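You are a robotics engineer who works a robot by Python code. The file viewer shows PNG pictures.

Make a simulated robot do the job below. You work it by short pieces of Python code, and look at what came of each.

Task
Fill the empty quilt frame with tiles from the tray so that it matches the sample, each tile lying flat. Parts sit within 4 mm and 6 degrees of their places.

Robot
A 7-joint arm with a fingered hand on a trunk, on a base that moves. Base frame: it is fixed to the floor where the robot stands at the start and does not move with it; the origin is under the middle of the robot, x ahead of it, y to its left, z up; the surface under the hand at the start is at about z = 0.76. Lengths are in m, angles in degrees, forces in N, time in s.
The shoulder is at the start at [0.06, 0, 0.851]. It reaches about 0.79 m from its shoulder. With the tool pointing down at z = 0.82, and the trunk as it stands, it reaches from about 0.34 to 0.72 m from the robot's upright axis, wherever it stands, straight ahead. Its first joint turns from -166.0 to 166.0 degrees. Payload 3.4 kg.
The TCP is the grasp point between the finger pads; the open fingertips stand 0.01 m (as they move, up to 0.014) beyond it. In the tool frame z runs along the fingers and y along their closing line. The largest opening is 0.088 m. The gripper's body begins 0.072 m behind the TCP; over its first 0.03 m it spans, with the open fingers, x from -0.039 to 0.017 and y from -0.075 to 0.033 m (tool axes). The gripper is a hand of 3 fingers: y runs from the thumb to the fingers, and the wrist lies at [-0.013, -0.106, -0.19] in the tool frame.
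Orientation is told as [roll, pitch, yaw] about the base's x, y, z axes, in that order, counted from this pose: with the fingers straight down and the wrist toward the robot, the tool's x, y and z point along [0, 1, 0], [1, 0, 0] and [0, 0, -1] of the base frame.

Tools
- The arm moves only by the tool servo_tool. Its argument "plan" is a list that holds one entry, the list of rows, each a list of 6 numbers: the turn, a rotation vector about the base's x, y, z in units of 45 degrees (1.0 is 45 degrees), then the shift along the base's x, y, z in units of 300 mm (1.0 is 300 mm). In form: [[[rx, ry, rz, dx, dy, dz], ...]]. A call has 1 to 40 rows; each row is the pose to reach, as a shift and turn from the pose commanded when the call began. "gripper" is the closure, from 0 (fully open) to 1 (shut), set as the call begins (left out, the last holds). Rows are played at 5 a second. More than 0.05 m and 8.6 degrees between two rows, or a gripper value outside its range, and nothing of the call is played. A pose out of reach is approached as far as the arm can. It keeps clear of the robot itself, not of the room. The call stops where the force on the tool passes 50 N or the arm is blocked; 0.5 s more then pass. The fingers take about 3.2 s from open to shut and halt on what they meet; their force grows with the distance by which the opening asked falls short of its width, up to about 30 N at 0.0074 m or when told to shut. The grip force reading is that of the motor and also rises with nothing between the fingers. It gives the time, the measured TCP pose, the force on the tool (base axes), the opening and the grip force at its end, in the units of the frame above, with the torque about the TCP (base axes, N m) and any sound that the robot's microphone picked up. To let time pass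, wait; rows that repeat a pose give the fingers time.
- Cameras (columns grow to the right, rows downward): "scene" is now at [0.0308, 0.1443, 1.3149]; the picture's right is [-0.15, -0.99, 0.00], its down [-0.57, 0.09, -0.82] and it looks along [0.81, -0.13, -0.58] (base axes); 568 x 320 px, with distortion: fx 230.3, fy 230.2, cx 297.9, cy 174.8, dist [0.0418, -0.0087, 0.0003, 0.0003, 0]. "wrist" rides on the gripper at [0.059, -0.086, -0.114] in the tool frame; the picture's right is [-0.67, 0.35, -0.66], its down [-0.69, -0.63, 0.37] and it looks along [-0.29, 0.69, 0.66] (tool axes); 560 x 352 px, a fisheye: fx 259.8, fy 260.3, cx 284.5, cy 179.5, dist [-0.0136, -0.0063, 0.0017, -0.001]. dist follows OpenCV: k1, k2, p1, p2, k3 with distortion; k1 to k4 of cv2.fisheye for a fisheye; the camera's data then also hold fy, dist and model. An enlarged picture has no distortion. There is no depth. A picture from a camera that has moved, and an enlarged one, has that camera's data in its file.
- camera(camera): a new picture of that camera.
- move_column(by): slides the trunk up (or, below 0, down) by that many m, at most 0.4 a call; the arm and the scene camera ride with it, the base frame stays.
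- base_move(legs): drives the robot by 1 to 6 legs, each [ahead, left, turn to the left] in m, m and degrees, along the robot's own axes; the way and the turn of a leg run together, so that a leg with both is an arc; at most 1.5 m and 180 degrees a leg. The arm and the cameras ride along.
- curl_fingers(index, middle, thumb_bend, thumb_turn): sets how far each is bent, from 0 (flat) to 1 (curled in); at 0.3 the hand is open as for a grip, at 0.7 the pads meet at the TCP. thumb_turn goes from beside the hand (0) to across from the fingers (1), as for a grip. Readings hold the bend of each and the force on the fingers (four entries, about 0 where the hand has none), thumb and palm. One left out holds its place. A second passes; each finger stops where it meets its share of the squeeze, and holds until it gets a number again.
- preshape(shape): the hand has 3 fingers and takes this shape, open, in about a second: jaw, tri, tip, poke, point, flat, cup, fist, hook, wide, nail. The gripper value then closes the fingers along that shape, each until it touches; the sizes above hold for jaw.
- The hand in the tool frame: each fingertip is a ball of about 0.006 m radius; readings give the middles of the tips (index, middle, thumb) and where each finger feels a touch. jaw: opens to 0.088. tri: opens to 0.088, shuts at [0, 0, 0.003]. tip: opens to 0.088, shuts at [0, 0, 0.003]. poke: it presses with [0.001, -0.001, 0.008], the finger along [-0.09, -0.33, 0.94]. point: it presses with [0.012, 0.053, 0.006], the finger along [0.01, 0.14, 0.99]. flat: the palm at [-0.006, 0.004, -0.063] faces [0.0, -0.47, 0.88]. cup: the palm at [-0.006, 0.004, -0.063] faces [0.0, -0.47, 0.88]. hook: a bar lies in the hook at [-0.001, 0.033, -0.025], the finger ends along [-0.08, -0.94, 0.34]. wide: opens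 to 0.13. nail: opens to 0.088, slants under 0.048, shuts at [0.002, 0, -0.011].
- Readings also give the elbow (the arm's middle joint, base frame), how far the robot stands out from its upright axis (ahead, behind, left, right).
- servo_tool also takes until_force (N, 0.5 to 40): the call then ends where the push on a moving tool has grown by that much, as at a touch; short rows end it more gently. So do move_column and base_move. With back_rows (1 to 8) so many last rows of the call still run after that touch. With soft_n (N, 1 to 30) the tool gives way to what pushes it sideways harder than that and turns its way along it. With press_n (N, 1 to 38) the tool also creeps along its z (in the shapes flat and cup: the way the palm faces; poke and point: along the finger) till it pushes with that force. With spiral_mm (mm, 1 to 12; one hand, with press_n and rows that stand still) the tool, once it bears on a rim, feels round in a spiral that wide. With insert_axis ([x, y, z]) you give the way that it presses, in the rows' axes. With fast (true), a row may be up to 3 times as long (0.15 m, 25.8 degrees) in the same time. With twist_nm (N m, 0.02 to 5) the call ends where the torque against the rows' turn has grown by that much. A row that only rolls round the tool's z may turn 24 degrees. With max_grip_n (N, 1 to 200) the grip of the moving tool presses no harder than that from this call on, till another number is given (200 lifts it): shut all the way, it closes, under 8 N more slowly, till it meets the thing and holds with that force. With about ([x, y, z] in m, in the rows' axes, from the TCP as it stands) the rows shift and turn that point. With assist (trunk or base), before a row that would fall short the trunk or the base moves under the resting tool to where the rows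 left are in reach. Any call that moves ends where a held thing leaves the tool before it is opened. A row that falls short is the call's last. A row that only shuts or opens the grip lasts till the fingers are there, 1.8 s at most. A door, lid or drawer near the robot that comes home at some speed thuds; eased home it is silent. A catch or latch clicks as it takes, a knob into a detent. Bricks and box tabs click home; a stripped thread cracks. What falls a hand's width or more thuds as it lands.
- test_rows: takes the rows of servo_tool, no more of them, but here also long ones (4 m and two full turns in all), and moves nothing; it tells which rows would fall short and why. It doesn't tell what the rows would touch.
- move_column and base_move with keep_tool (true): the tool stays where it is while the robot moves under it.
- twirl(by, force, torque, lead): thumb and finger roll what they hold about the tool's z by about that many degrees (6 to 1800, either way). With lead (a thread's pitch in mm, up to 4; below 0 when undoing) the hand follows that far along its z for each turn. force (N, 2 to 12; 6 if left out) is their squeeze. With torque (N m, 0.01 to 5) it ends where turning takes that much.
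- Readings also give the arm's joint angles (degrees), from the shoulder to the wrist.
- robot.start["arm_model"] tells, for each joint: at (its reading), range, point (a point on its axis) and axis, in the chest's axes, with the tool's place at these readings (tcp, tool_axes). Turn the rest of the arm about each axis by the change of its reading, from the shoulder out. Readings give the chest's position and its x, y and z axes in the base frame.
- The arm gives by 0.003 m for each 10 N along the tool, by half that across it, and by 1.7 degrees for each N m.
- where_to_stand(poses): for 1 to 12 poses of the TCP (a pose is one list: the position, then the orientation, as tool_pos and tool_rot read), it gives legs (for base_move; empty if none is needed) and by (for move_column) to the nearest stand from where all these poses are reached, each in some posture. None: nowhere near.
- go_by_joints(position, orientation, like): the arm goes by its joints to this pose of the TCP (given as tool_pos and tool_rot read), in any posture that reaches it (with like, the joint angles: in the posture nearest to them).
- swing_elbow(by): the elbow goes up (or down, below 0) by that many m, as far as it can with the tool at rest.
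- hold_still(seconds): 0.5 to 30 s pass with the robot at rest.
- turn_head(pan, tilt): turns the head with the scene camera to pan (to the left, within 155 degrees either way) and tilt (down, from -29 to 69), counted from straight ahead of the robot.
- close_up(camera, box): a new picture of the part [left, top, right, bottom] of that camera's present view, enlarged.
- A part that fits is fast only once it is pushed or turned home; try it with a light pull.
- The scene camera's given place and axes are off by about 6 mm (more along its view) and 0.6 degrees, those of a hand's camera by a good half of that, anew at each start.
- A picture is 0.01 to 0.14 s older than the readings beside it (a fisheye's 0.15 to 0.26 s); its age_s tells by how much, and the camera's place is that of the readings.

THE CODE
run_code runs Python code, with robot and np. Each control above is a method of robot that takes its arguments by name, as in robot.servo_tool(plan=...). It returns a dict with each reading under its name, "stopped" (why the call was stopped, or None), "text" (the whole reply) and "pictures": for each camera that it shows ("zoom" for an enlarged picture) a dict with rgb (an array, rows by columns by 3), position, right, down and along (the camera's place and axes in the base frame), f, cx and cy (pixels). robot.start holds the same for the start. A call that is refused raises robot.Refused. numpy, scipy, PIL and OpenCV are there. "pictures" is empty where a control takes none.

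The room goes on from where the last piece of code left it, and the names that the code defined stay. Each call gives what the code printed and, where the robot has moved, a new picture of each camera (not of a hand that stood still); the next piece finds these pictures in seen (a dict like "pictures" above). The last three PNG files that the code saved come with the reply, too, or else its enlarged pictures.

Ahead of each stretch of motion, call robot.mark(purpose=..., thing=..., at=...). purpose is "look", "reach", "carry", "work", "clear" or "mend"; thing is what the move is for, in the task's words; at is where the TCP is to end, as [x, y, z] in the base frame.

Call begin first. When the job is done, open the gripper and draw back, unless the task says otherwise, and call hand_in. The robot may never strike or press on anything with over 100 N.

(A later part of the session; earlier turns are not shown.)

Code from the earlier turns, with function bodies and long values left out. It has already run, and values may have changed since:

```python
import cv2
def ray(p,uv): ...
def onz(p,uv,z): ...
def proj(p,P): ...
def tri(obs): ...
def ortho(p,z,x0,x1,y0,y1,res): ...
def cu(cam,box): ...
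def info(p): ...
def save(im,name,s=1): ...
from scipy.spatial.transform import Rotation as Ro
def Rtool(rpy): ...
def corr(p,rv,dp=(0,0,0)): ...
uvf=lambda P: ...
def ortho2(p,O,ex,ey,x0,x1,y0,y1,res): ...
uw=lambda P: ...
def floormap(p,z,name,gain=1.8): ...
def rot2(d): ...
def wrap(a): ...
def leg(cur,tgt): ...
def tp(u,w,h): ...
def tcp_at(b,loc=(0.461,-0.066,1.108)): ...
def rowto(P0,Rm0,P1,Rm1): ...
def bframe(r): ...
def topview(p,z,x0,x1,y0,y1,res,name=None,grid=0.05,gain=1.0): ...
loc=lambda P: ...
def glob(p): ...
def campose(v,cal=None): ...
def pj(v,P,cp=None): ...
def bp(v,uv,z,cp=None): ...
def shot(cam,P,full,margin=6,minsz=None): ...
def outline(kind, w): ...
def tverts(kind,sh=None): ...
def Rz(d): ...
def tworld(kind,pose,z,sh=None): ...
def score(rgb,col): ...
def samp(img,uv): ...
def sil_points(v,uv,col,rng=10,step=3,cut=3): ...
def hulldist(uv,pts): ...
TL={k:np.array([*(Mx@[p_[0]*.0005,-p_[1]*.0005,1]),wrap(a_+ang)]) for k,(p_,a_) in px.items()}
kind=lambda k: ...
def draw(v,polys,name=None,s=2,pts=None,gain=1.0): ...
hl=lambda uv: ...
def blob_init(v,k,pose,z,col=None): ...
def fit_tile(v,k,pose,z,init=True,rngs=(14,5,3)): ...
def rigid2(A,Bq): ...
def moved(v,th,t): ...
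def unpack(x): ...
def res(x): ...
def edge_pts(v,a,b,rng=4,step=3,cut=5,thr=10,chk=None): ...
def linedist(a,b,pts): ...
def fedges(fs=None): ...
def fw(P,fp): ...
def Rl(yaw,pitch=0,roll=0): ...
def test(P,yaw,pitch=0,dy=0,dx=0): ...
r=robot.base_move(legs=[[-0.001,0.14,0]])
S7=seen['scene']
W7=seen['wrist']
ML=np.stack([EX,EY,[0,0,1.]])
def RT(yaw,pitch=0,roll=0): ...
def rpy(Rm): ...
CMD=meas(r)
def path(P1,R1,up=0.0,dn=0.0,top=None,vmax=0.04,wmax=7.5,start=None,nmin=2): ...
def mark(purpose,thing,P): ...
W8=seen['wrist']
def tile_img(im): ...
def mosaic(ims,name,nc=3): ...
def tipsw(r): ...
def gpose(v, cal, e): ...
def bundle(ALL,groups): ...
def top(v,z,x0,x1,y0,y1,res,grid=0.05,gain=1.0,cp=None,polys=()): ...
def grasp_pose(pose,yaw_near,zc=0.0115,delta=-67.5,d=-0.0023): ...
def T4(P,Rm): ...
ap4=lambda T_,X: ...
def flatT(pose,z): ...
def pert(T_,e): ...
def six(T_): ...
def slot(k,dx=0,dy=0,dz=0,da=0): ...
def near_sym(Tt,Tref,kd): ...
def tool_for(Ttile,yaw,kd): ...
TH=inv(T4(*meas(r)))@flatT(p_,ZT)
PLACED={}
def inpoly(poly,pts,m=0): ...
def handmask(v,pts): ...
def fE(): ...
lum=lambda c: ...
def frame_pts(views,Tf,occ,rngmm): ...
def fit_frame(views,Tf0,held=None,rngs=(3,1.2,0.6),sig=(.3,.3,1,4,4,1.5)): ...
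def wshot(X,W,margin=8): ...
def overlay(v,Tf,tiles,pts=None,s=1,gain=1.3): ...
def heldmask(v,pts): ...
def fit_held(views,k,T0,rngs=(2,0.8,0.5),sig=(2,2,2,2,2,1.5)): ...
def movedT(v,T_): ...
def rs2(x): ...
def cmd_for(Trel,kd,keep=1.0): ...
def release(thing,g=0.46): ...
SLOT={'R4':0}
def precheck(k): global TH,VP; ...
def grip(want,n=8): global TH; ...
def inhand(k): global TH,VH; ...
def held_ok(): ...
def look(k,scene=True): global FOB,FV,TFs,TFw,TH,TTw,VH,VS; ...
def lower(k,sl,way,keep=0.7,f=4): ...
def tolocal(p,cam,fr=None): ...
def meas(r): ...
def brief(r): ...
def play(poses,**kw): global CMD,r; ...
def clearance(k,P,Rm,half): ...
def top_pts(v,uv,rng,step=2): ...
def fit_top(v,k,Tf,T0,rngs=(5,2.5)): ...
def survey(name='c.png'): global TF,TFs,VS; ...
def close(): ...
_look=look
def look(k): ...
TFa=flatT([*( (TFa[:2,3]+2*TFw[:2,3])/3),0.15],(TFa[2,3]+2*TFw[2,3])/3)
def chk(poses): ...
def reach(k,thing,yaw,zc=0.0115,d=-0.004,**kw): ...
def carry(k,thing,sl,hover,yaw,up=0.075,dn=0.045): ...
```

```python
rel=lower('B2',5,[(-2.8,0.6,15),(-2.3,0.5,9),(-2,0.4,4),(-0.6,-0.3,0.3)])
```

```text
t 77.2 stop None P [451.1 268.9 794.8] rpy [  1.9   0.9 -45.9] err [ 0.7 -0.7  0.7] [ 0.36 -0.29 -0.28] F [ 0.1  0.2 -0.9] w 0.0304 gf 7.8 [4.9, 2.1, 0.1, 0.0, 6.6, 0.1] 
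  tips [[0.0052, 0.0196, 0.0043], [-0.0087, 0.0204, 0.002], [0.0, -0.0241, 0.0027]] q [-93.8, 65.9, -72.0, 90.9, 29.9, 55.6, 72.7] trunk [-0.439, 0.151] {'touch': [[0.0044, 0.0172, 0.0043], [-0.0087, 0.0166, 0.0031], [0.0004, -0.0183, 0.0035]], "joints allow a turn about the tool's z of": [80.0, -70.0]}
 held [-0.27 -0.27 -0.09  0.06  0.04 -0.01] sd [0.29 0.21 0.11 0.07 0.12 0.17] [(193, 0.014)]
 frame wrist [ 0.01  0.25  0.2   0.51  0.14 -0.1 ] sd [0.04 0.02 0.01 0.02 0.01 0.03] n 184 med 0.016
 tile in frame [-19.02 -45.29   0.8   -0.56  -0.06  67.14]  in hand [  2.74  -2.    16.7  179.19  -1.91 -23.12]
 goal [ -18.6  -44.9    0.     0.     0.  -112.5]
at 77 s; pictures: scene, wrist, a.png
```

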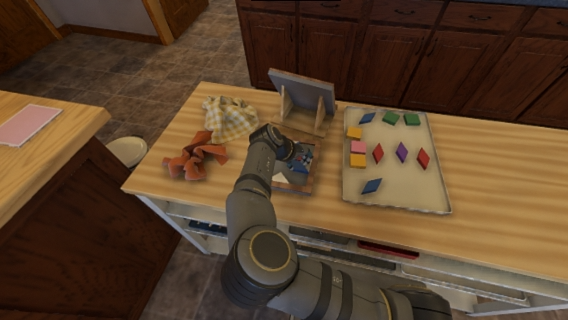

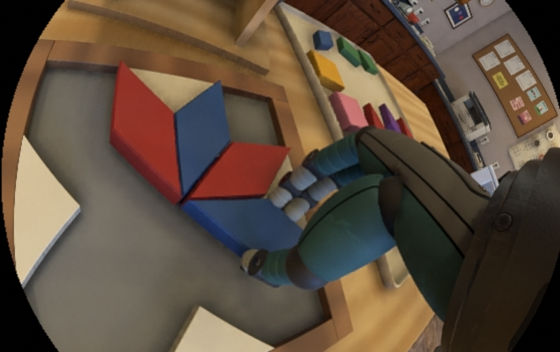

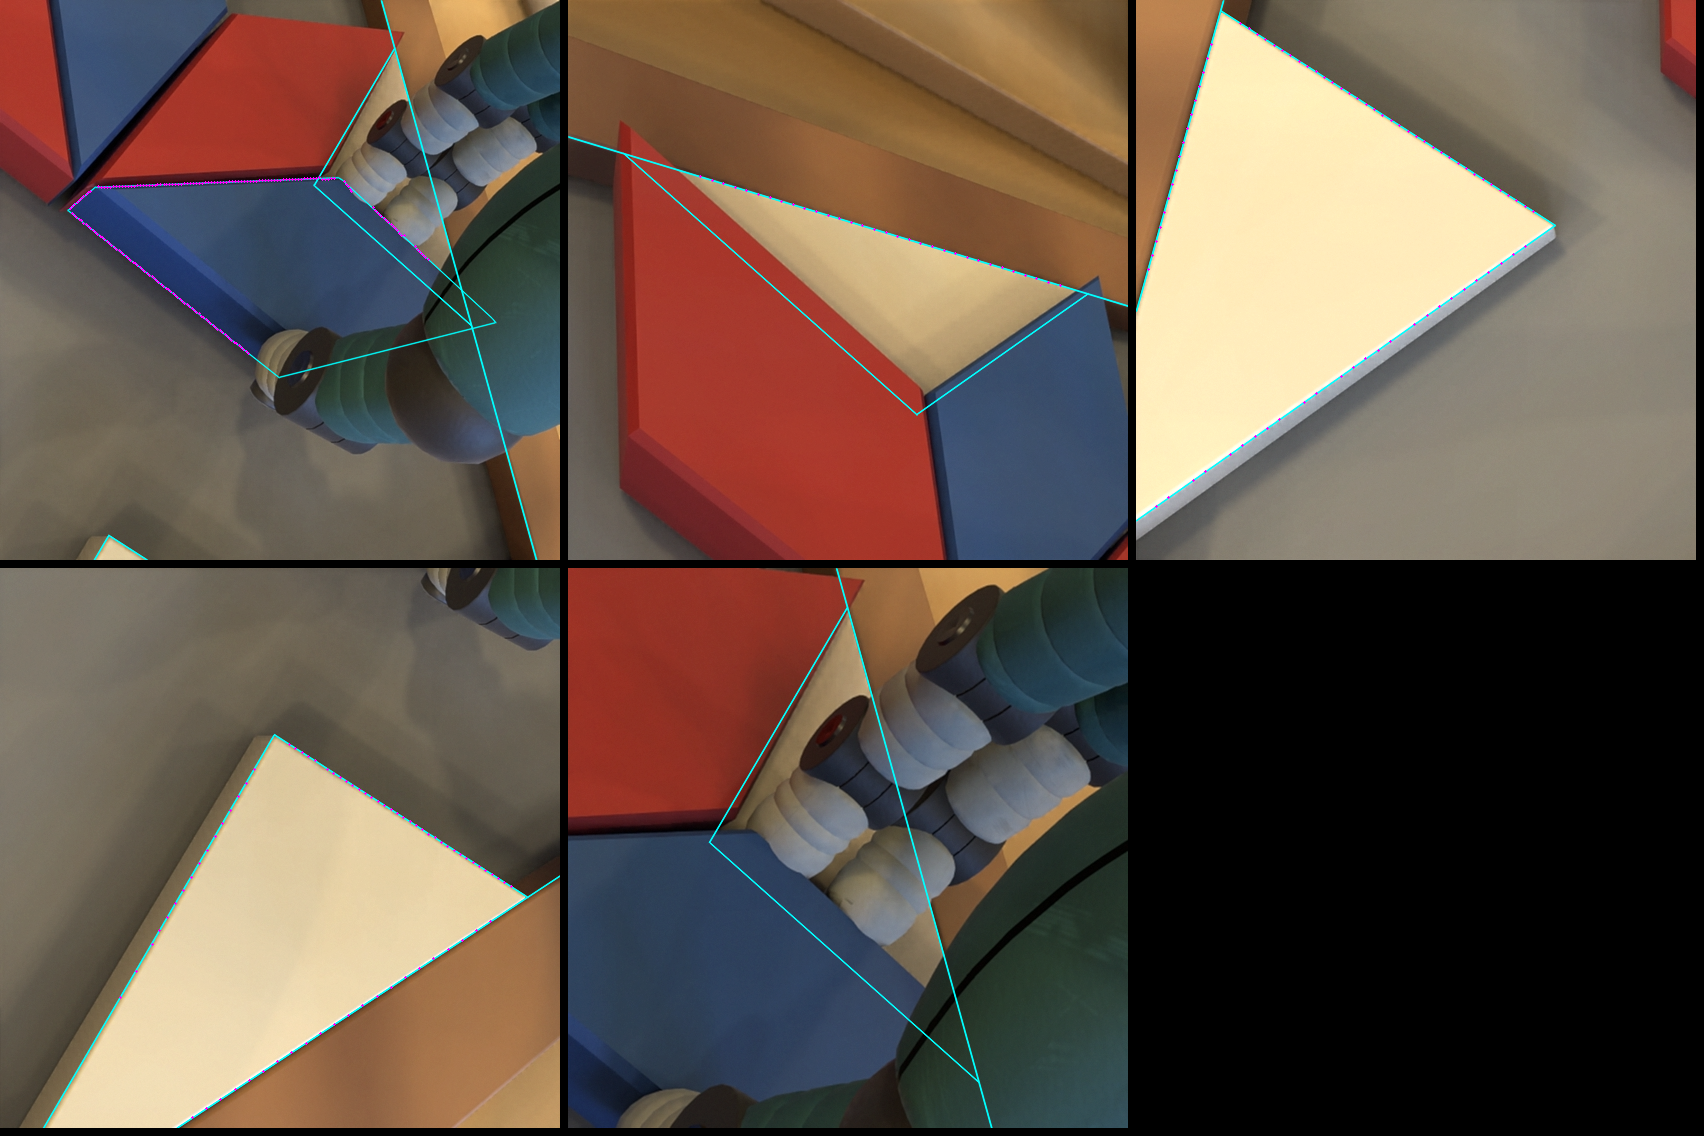

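```python
release("blue diamond tile");PLACED['B2']=slot(5);SLOT['B2']=5
reach('R3',"red diamond tile",72,zc=0.011);survey()
```

```text
t 79.3 stop None P [450.7 268.5 795.3] rpy [  1.9   0.8 -45.8] err [ 0.3 -1.   1.2] [ 0.36 -0.39 -0.18] F [ 0.4 -0.5  1.8] w 0.0492 gf 0.0 [0.0, 1.9, 0.0, 0.0, 0.0, 0.0] 
  tips [[0.0049, 0.0305, 0.0043], [-0.01, 0.0318, 0.0044], [0.0009, -0.0312, 0.0028]] q [-93.9, 65.9, -72.1, 91.0, 29.8, 55.6, 72.7] trunk [-0.439, 0.151] {'mean force': [0.02, -0.01, 0.49], 'touch': [None, [-0.013, 0.0305, 0.0108], None], "joints allow a turn about the tool's z of": [80.0, -70.0]}
[[('R3', 5.9), ('V1', 16.5)], [('R3', 5.9), ('V1', 20.2)], [('R3', 5.5), ('V1', 76.1)], [('R3', 9.0), ('V1', 79.6)]]
every row is in reach
t 83.8 stop None P [ 587.7 -143.3  779.7] rpy [ 0.2 -0.2 71.9] err [ 1.5 -2.7  0.3] [ 0.2  -0.2   0.11] F [ 1.2 -0.7  0.6] w 0.049 gf 0.0 [0.1, 0.0, 0.0, 0.0, 0.0, 0.1] 
  tips [[0.0049, 0.0305, 0.0043], [-0.0086, 0.0297, 0.004], [0.0009, -0.0312, 0.0028]] q [22.5, 71.0, -10.7, 34.8, 47.0, 84.3, -107.7] trunk [-0.439, 0.151] {"joints allow a turn about the tool's z of": [190.0, 0.0]}
 seen [-0.19  1.25 -0.19  0.29] med 0.14 188 in hand [  3.78   0.15  14.11 180.     0.   -22.31]
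 frame shift [ 0.05  0.1  -0.02] 0.13
  R4 0 off [-0.82  0.22] 0.39 [20, 21, 20, 20] 0.07
  B3 7 off [-1.39  1.01] -0.32 [24, 21, 25, 20] 0.03
  R1 6 off [-0.59  0.33] 1.01 [26, 25, 26, 24] 0.12
  B2 5 off [-1.3  -1.08] -0.42 [24, 26, 23, 27] 0.07
at 84 s; pictures: scene, wrist, b.png, c.png
```

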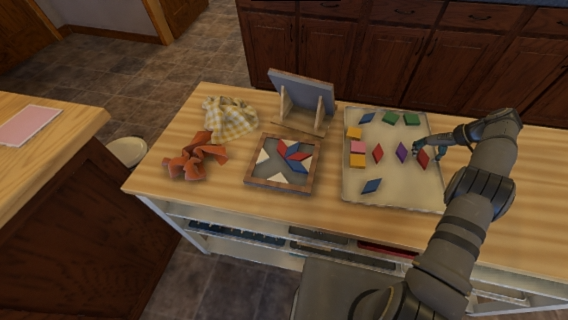

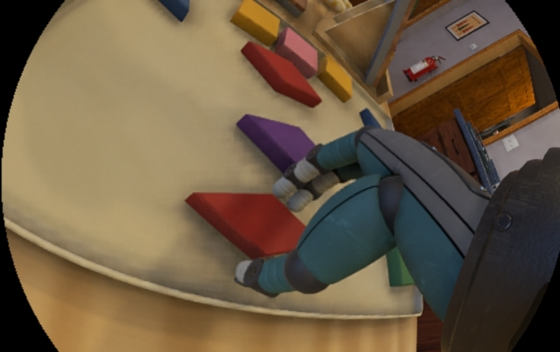

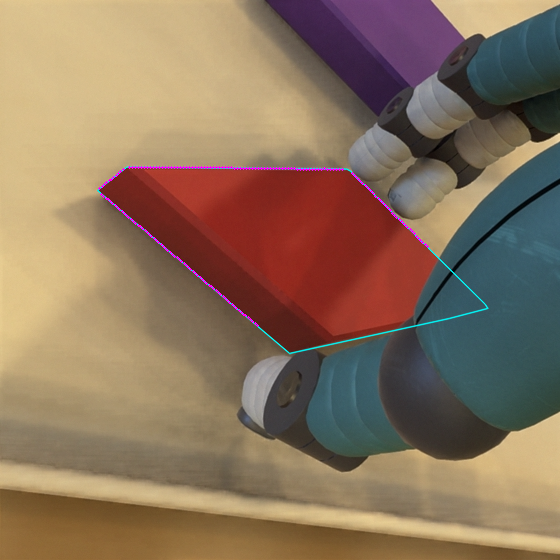

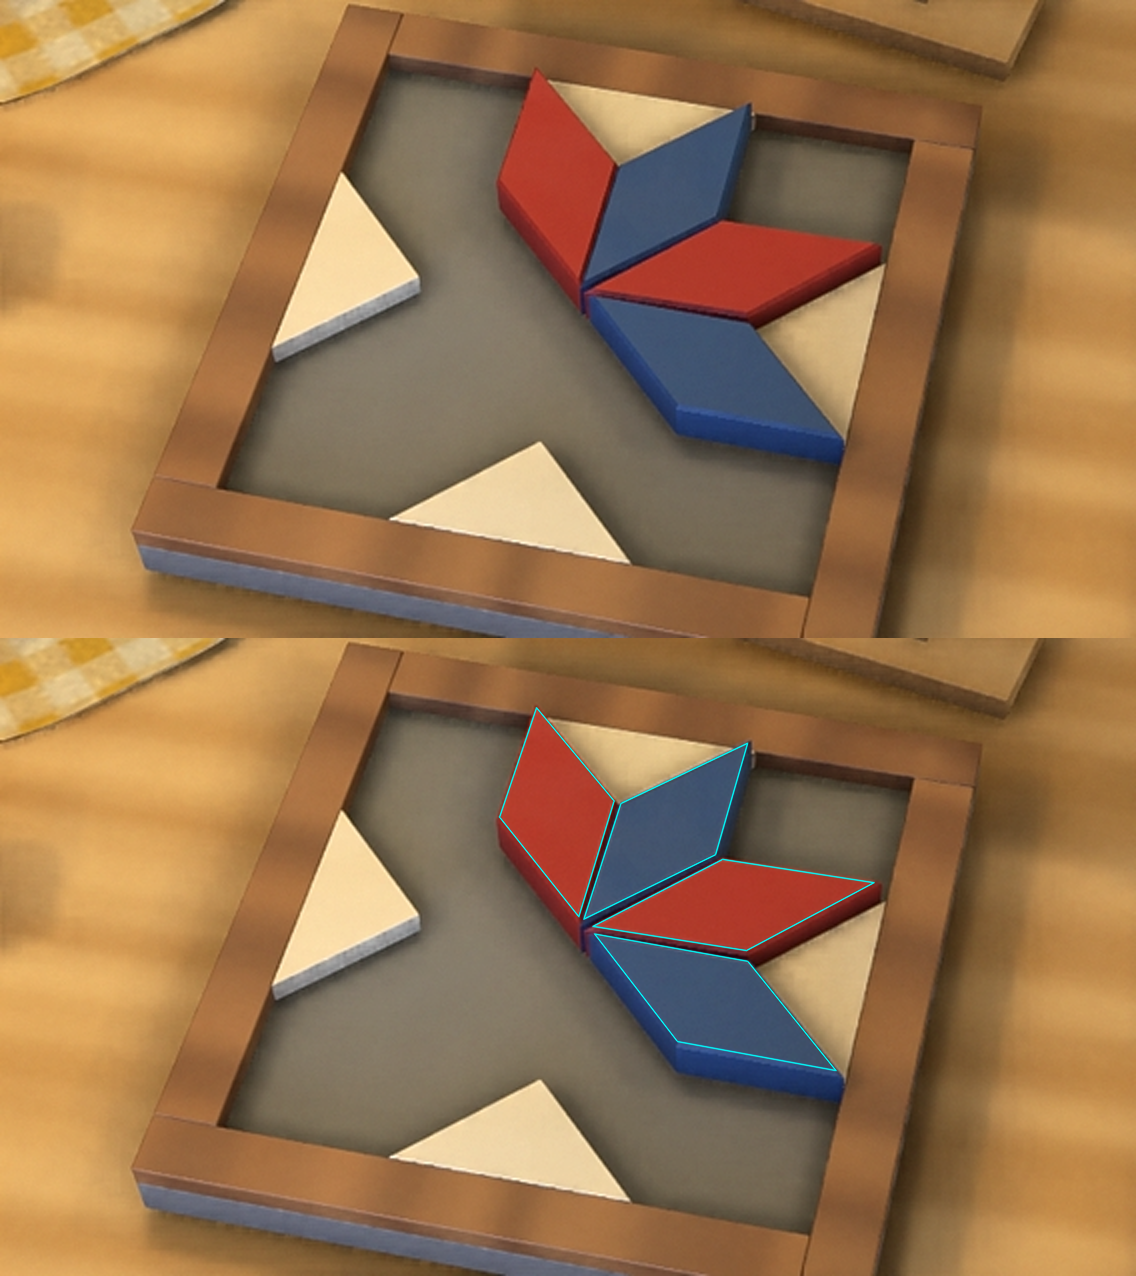

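```python
def grip(want):
    global TH
    want=np.array([TH[i,3] if w_ is None else w_*1e-3 for i,w_ in enumerate(want)]);P=CMD[0]+CMD[1]@(TH[:3,3]-want)
    play([(P,CMD[1])]*3,gripper=1.0,max_grip_n=8);TH[:3,3]=want
def held_ok(): f=r['finger forces'];return f[4]>3.5 and min(f[0],f[1])>0.8 and r['gripper_width']>0.026
grip([1.6,-0.8,None]);inhand('R3')
if held_ok(): rel=carry('R3',"red diamond tile",4,slot(4,dx=-0.0005,dy=0.0,dz=0.020),90)
```

```text
t 85.6 stop None P [ 585.9 -141.6  779.5] rpy [ 0.2 -0.2 71.9] err [ 1.5 -2.7  0.1] [ 0.2  -0.2   0.11] F [-0.1 -0.1 -0.4] w 0.0312 gf 8.2 [5.0, 2.6, 0.0, 0.1, 7.6, 0.1] 
  tips [[0.0055, 0.0195, 0.0032], [-0.0082, 0.0198, 0.0027], [-0.0005, -0.0253, 0.0017]] q [22.2, 69.9, -10.7, 36.7, 47.0, 83.6, -108.1] trunk [-0.439, 0.151] {'mean force': [0.14, -0.05, -0.16], 'touch': [[0.0051, 0.0162, 0.0028], [-0.0093, 0.0149, 0.0025], [0.0002, -0.0204, 0.002]], "joints allow a turn about the tool's z of": [190.0, 0.0]}
 held [ 0.48 -0.62 -1.68 -1.74 -1.49  0.44] sd [0.2  0.26 0.11 0.09 0.09 0.14] [(189, 0.015)]
 in hand [  2.78  -2.76  13.67 179.55  -0.65 -20.62]
every row is in reach
t 89.7 stop None P [426.5 302.6 809.1] rpy [ 0.8  0.6 91.8] err [-0.2 -0.4 -1.3] [ 0.35 -0.05 -0.23] F [-0.4 -0.4 -0.3] w 0.0304 gf 7.9 [4.7, 3.0, 0.0, 0.0, 7.6, 0.0] 
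  tips [[0.0054, 0.0202, 0.0037], [-0.0082, 0.0198, 0.0027], [0.0007, -0.0249, 0.0016]] q [-24.3, 32.8, 3.7, 95.7, 46.3, 45.3, -96.2] trunk [-0.439, 0.151] {'touch': [[0.0048, 0.016, 0.004], [-0.0084, 0.0158, 0.0024], [-0.0015, -0.0199, 0.0021]], "joints allow a turn about the tool's z of": [200.0, -90.0]}
 held [-0.27 -0.51  0.94  0.25 -0.06 -0.07] sd [0.25 0.25 0.11 0.07 0.11 0.15] [(201, 0.015)]
 frame wrist [-0.08 -0.3   0.15  2.11 -0.58  2.17] sd [0.1  0.03 0.06 0.03 0.04 0.06] n 106 med 0.009
 tile in frame [ -47.21  -17.98   17.98    0.26    0.11 -156.7 ]  in hand [   2.54   -2.83   13.74 -179.98   -1.02  -21.56]
 goal [ -44.9  -18.6    0.     0.     0.  -157.5]
at 90 s; pictures: scene, wrist, b.png, a.png
```

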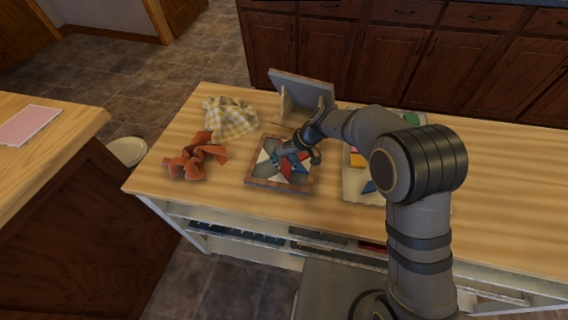

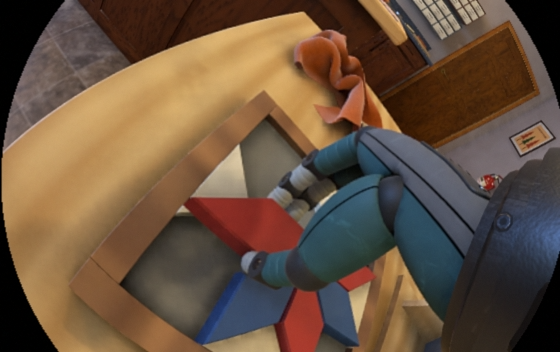

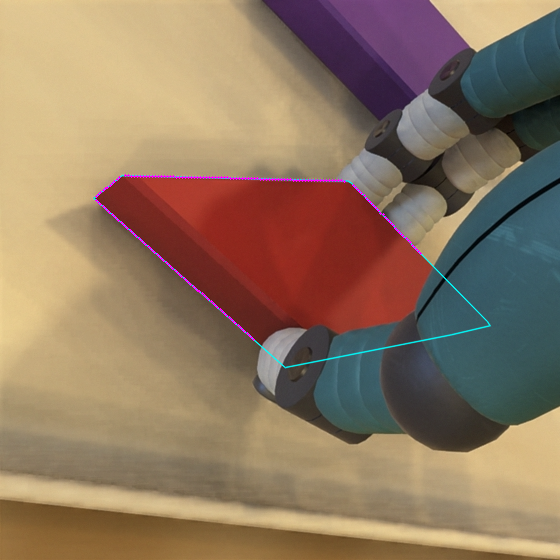

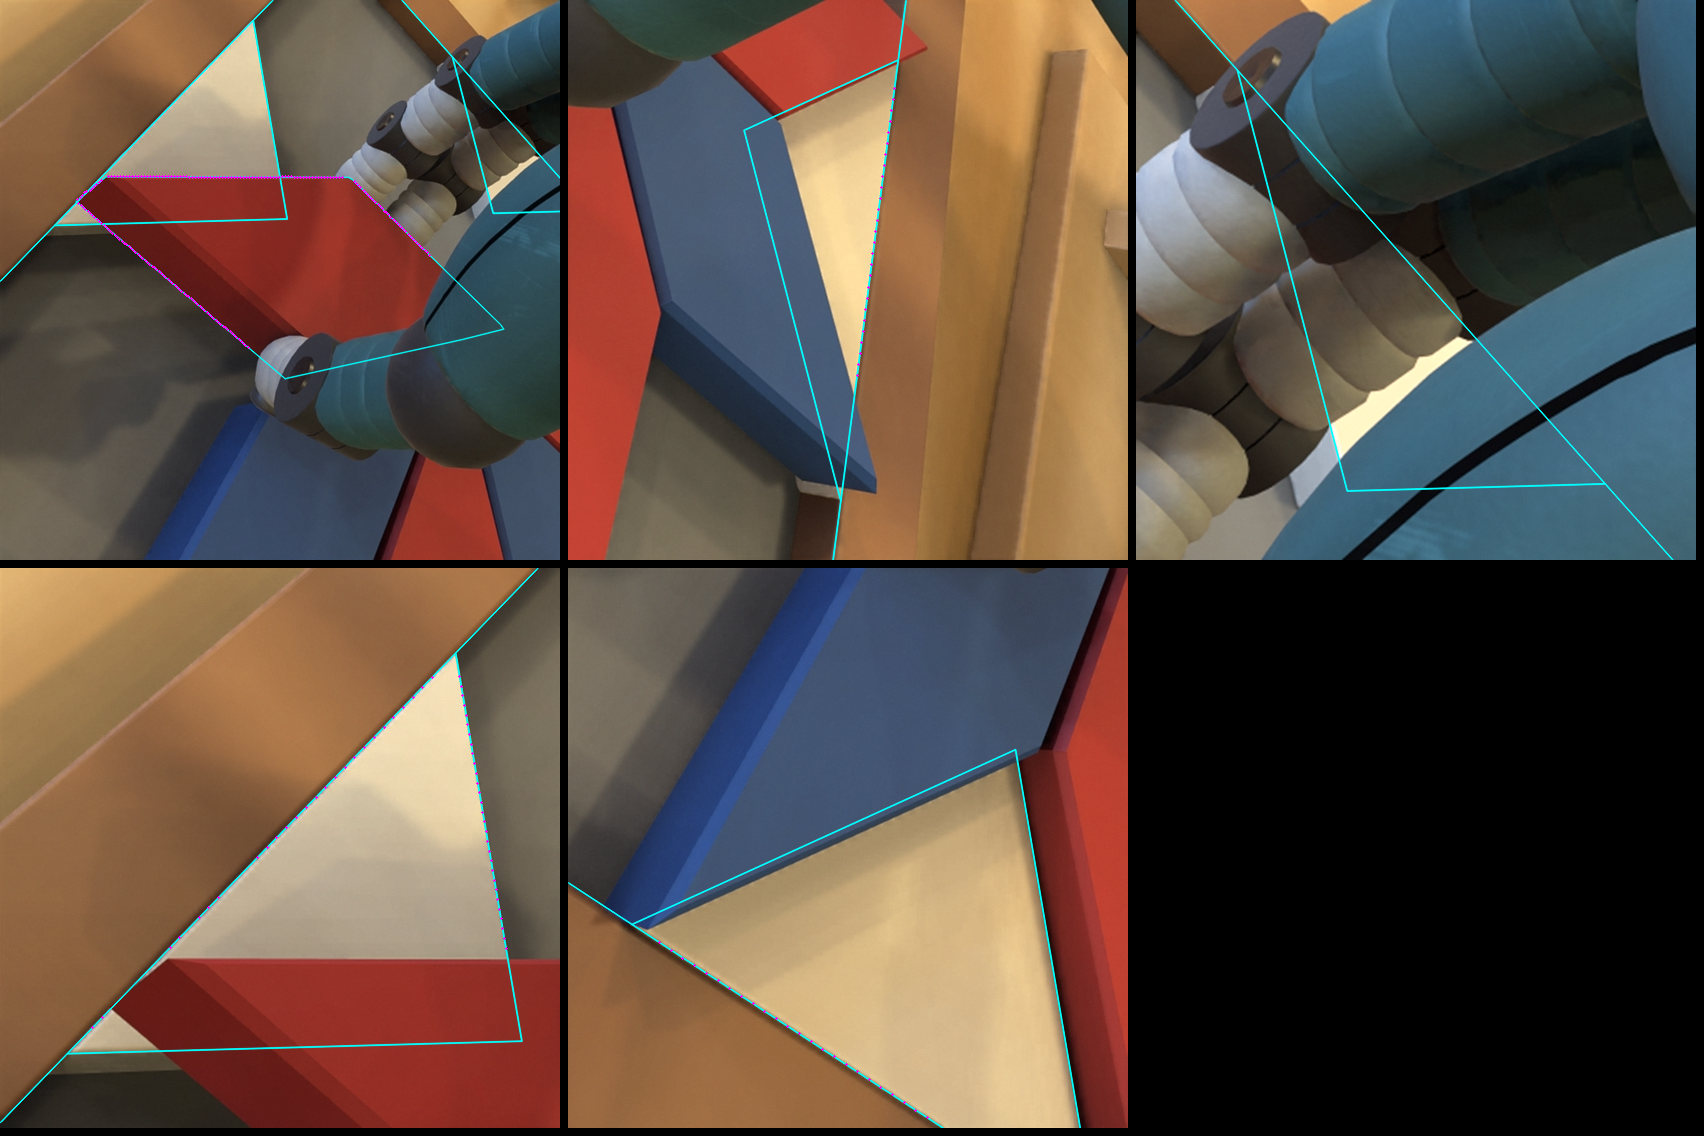

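```python
rel=lower('R3',4,[(-1.6,-1.7,16.5),(-1.6,-1.7,10),(-1.0,-1.1,5),(-0.9,-1.0,1.5),(-0.2,-0.3,0.1)])
```

```text
t 91.2 stop None P [429.7 300.7 793.8] rpy [ 0.7  0.6 91.2] err [ 0.7 -1.2  1.3] [ 0.05  0.15 -0.03] F [-1.3 -0.3  0. ] w 0.0304 gf 7.7 [4.8, 2.8, 0.0, 0.0, 8.6, 0.1] 
  tips [[0.0054, 0.0202, 0.0037], [-0.0082, 0.0198, 0.0027], [0.0007, -0.0249, 0.0016]] q [-23.6, 35.1, 4.2, 95.4, 47.1, 43.6, -97.8] trunk [-0.439, 0.151] {'touch': [[0.0038, 0.0155, 0.0046], [-0.0084, 0.0159, 0.0032], [-0.0006, -0.0217, 0.0019]], "joints allow a turn about the tool's z of": [200.0, -90.0]}
 held [ 0.04 -0.28 -0.71 -0.19  0.06 -0.05] sd [0.23 0.26 0.12 0.07 0.11 0.14] [(203, 0.012)]
 frame wrist [ 0.18 -0.13 -0.13  1.19  0.4  -0.66] sd [0.1  0.03 0.05 0.02 0.04 0.05] n 121 med 0.012
 tile in frame [ -44.27  -20.03    2.83    0.38    0.33 -157.93]  in hand [   2.73   -2.76   13.8  -179.92   -1.29  -20.85]
 goal [ -44.9  -18.6    0.     0.     0.  -157.5]
at 91 s; pictures: scene, wrist, a.png
```

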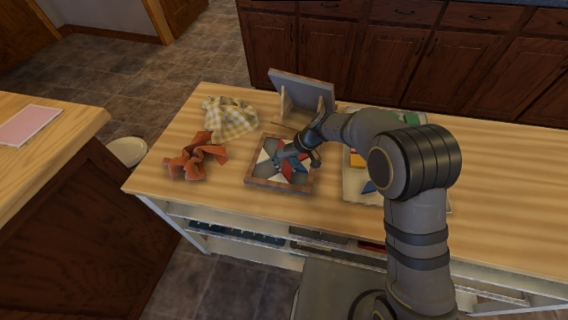

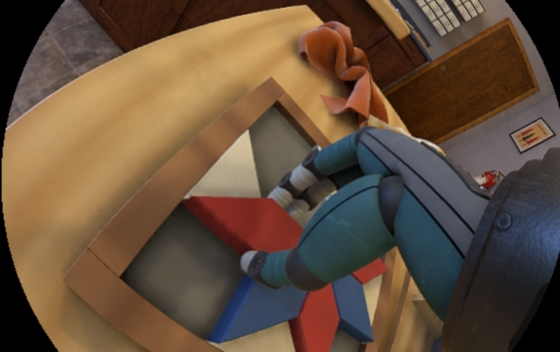

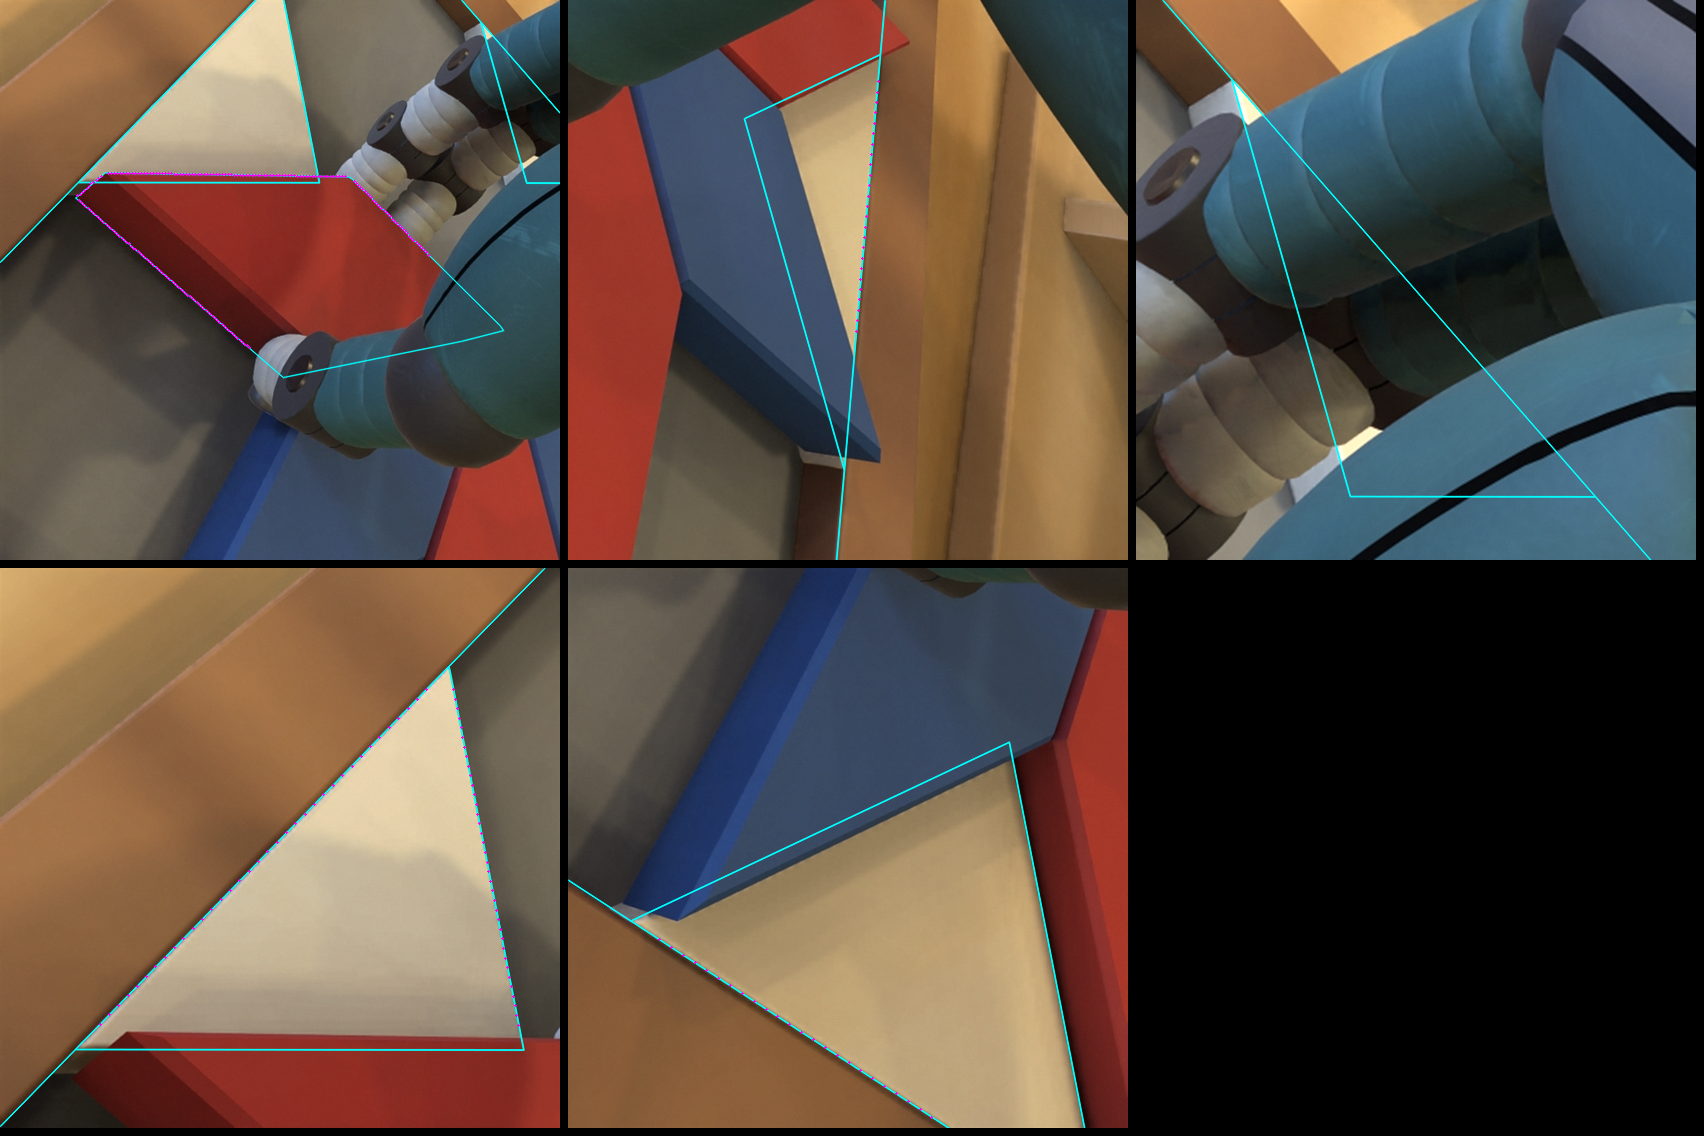

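```python
rel=lower('R3',4,[(-0.6,-0.4,0.6)])
```

```text
t 91.9 stop None P [429.4 300.6 791. ] rpy [ 1.3  0.3 91.7] err [ 1.5 -2.4  0.7] [0.2  0.09 0.03] F [-1.3  0.   2. ] w 0.0304 gf 7.8 [4.6, 2.9, 0.0, 0.0, 8.5, 0.1] 
  tips [[0.0054, 0.0202, 0.0037], [-0.0082, 0.0198, 0.0027], [0.0007, -0.0249, 0.0016]] q [-23.1, 35.7, 4.5, 95.0, 47.3, 44.3, -98.4] trunk [-0.439, 0.151] {'touch': [[0.0054, 0.017, 0.0041], [-0.0084, 0.0163, 0.0032], [-0.0009, -0.0211, 0.0022]], "joints allow a turn about the tool's z of": [200.0, -90.0]}
 held [ 0.22 -0.21 -0.07  0.06  0.09 -0.1 ] sd [0.23 0.27 0.12 0.07 0.11 0.14] [(203, 0.012)]
 frame wrist [ 0.33  0.24  0.25 -0.4   1.31 -0.95] sd [0.1  0.03 0.05 0.02 0.04 0.05] n 118 med 0.01
 tile in frame [ -43.98  -19.52    0.55    0.15    0.57 -157.95]  in hand [  2.67  -2.67  13.9  179.95  -1.57 -20.78]
 goal [ -44.9  -18.6    0.     0.     0.  -157.5]
at 92 s; pictures: scene, wrist, a.png
```

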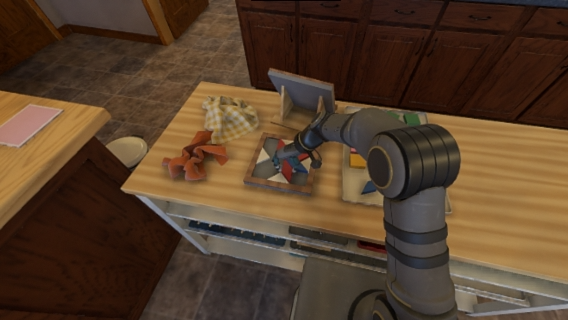

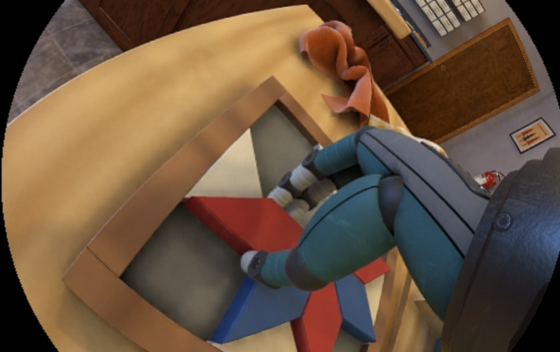

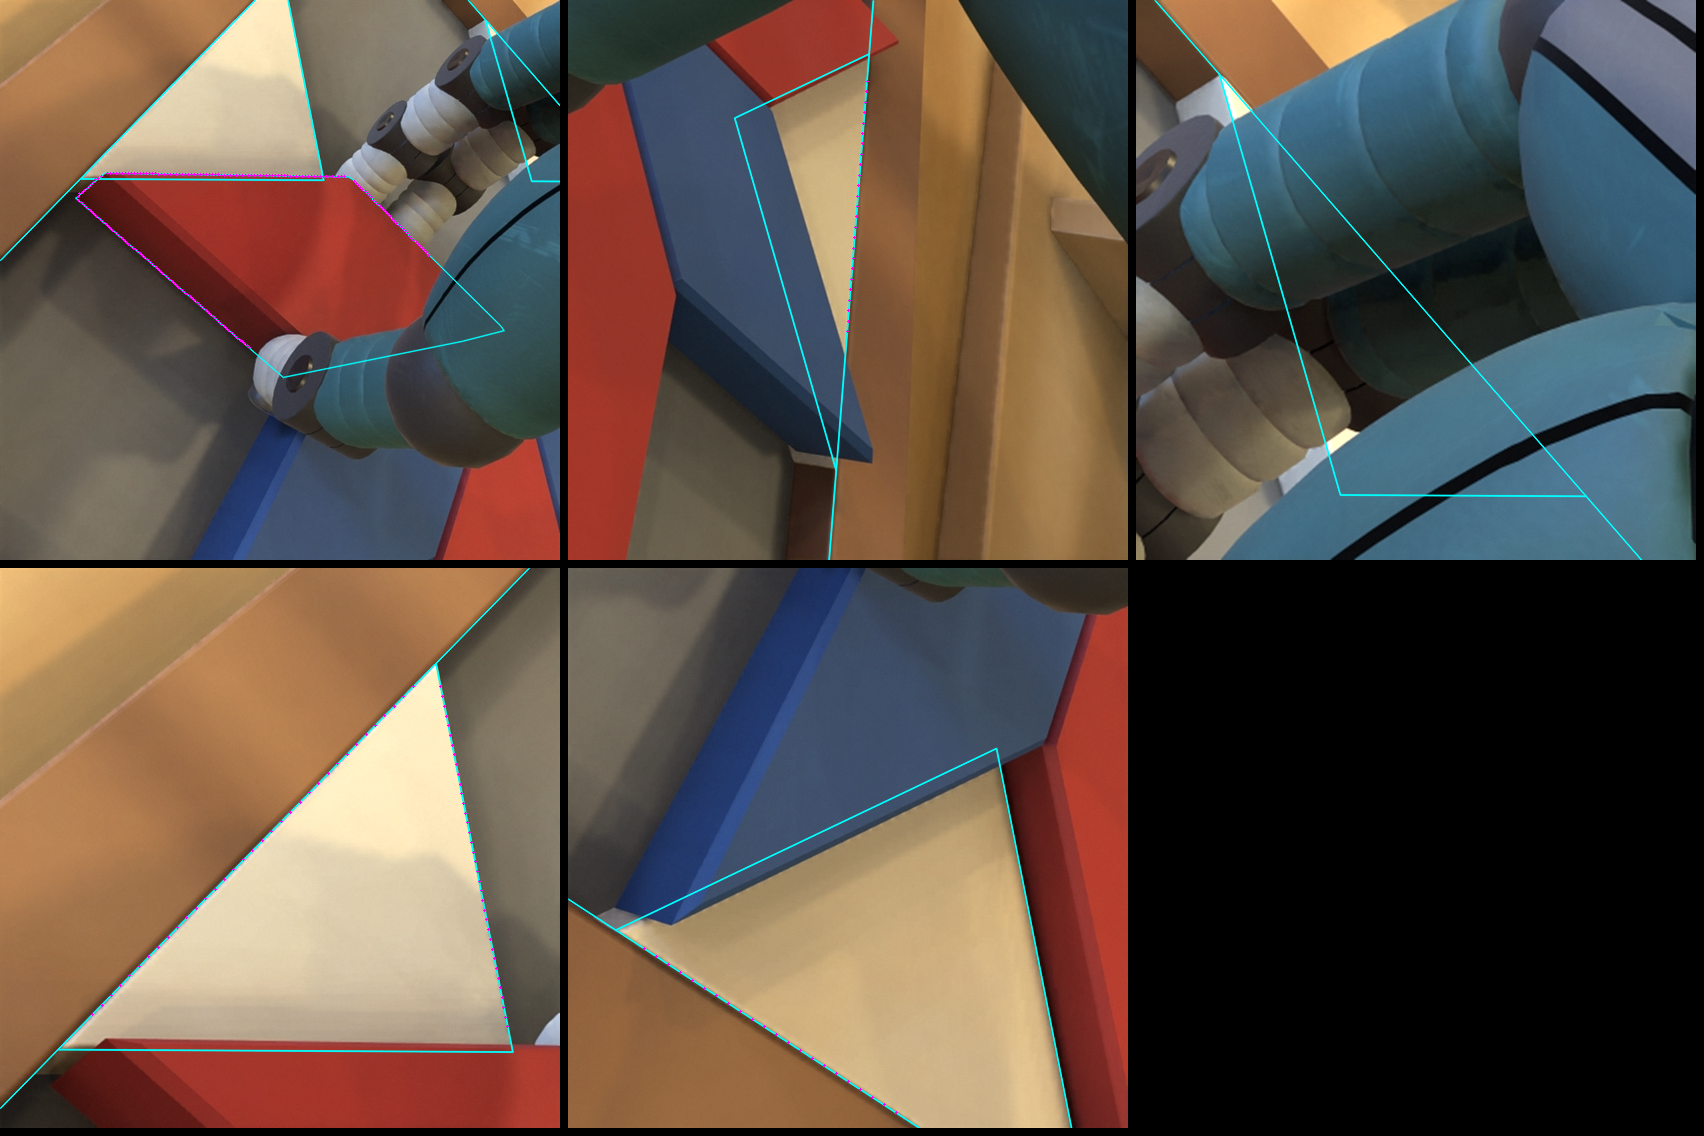

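```python
mark("clear","red diamond tile",CMD[0]+[0,0,0.02])
play([(CMD[0]+[-0.0015,0.0003,0.0003],CMD[1])]*3,gripper=0.46);PLACED['R3']=slot(4);SLOT['R3']=4
def tilt(Rm,az,deg):   # lean the fingers toward azimuth az
    return Ro.from_rotvec(np.array([np.sin(np.radians(az)),-np.cos(np.radians(az)),0])*deg,degrees=True).as_matrix()@Rm
P,Rm=grasp_pose(TL['B1']+[-0.0015,0.0013,0],27,zc=0.0118,d=-0.0005)
for deg in (0,2,4):
    for short in (0.005,0.010,0.015,0.020):
        print(deg,short,end=' ');t=robot.test_rows(plan=[[rowto(ML.T@CMD[0],ML.T@CMD[1],ML.T@(P-Rm[:,1]*short),ML.T@tilt(Rm,0,deg))]]);print(t['text'][:100].split('\n')[0])
```

```text
t 93.0 stop None P [427.7 301.4 791. ] rpy [ 1.3  0.3 91.8] err [ 1.3 -1.9  0.4] [0.2  0.09 0.13] F [-0.8 -0.5 -0.4] w 0.0464 gf 0.0 [0.0, 0.0, 0.0, 0.1, 0.0, 0.0] 
  tips [[0.0054, 0.0283, 0.004], [-0.0092, 0.0289, 0.0035], [0.0001, -0.0309, 0.003]] q [-23.2, 35.6, 4.6, 95.3, 47.4, 44.1, -98.5] trunk [-0.439, 0.151] {'mean force': [0.19, 0.49, -0.21], "joints allow a turn about the tool's z of": [200.0, -90.0]}
0 0.005 would fall short: row 1 (row 1: the arm is stretched; short by 0.034 m and 5.0 degrees; no clear pos
0 0.01 would fall short: row 1 (row 1: the arm is stretched; short by 0.026 m and 4.0 degrees; no clear pos
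0 0.015 would fall short: row 1 (row 1: the arm is stretched; short by 0.02 m and 3.0 degrees; no clear post
0 0.02 would fall short: row 1 (row 1: the arm is stretched; short by 0.012 m and 2.0 degrees; no clear pos
2 0.005 would fall short: row 1 (row 1: the arm is stretched; short by 0.023 m and 4.0 degrees; no clear pos
2 0.01 would fall short: row 1 (row 1: the arm is stretched; short by 0.015 m and 2.0 degrees; no clear pos
2 0.015 would fall short: row 1 (row 1: the arm is stretched; short by 0.009 m and 1.0 degrees; no clear pos
2 0.02 every row is in reach
4 0.005 would fall short: row 1 (row 1: the arm is stretched; short by 0.012 m and 2.0 degrees; no clear pos
4 0.01 every row is in reach
4 0.015 every row is in reach
4 0.02 every row is in reach
at 93 s; pictures: scene, wrist
```

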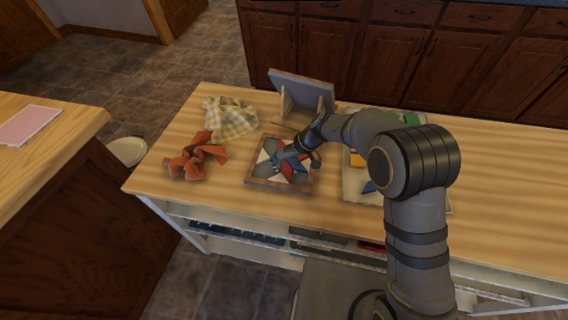

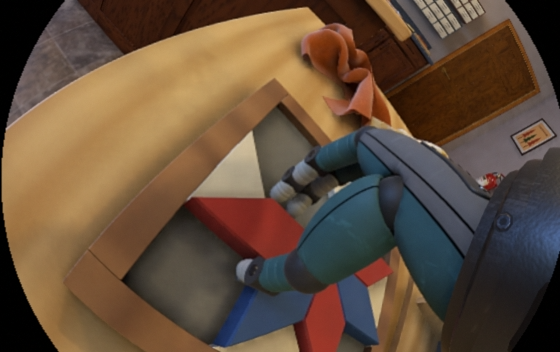

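```python
a_=cv2.resize(S7['rgb'][55:150,255:350],None,fx=8,fy=8,interpolation=cv2.INTER_CUBIC);b_=cv2.resize(W7['rgb'][0:127,50:177],(760,760),interpolation=cv2.INTER_CUBIC)
save(np.clip(np.hstack([a_,b_])*1.5,0,255).astype(np.uint8),'a.png')
save(np.clip(cv2.resize(W8['rgb'][0:127,310:437],(760,760),interpolation=cv2.INTER_CUBIC)*1.5,0,255).astype(np.uint8),'b.png')
```

```text
at 93 s; pictures: a.png, b.png
```

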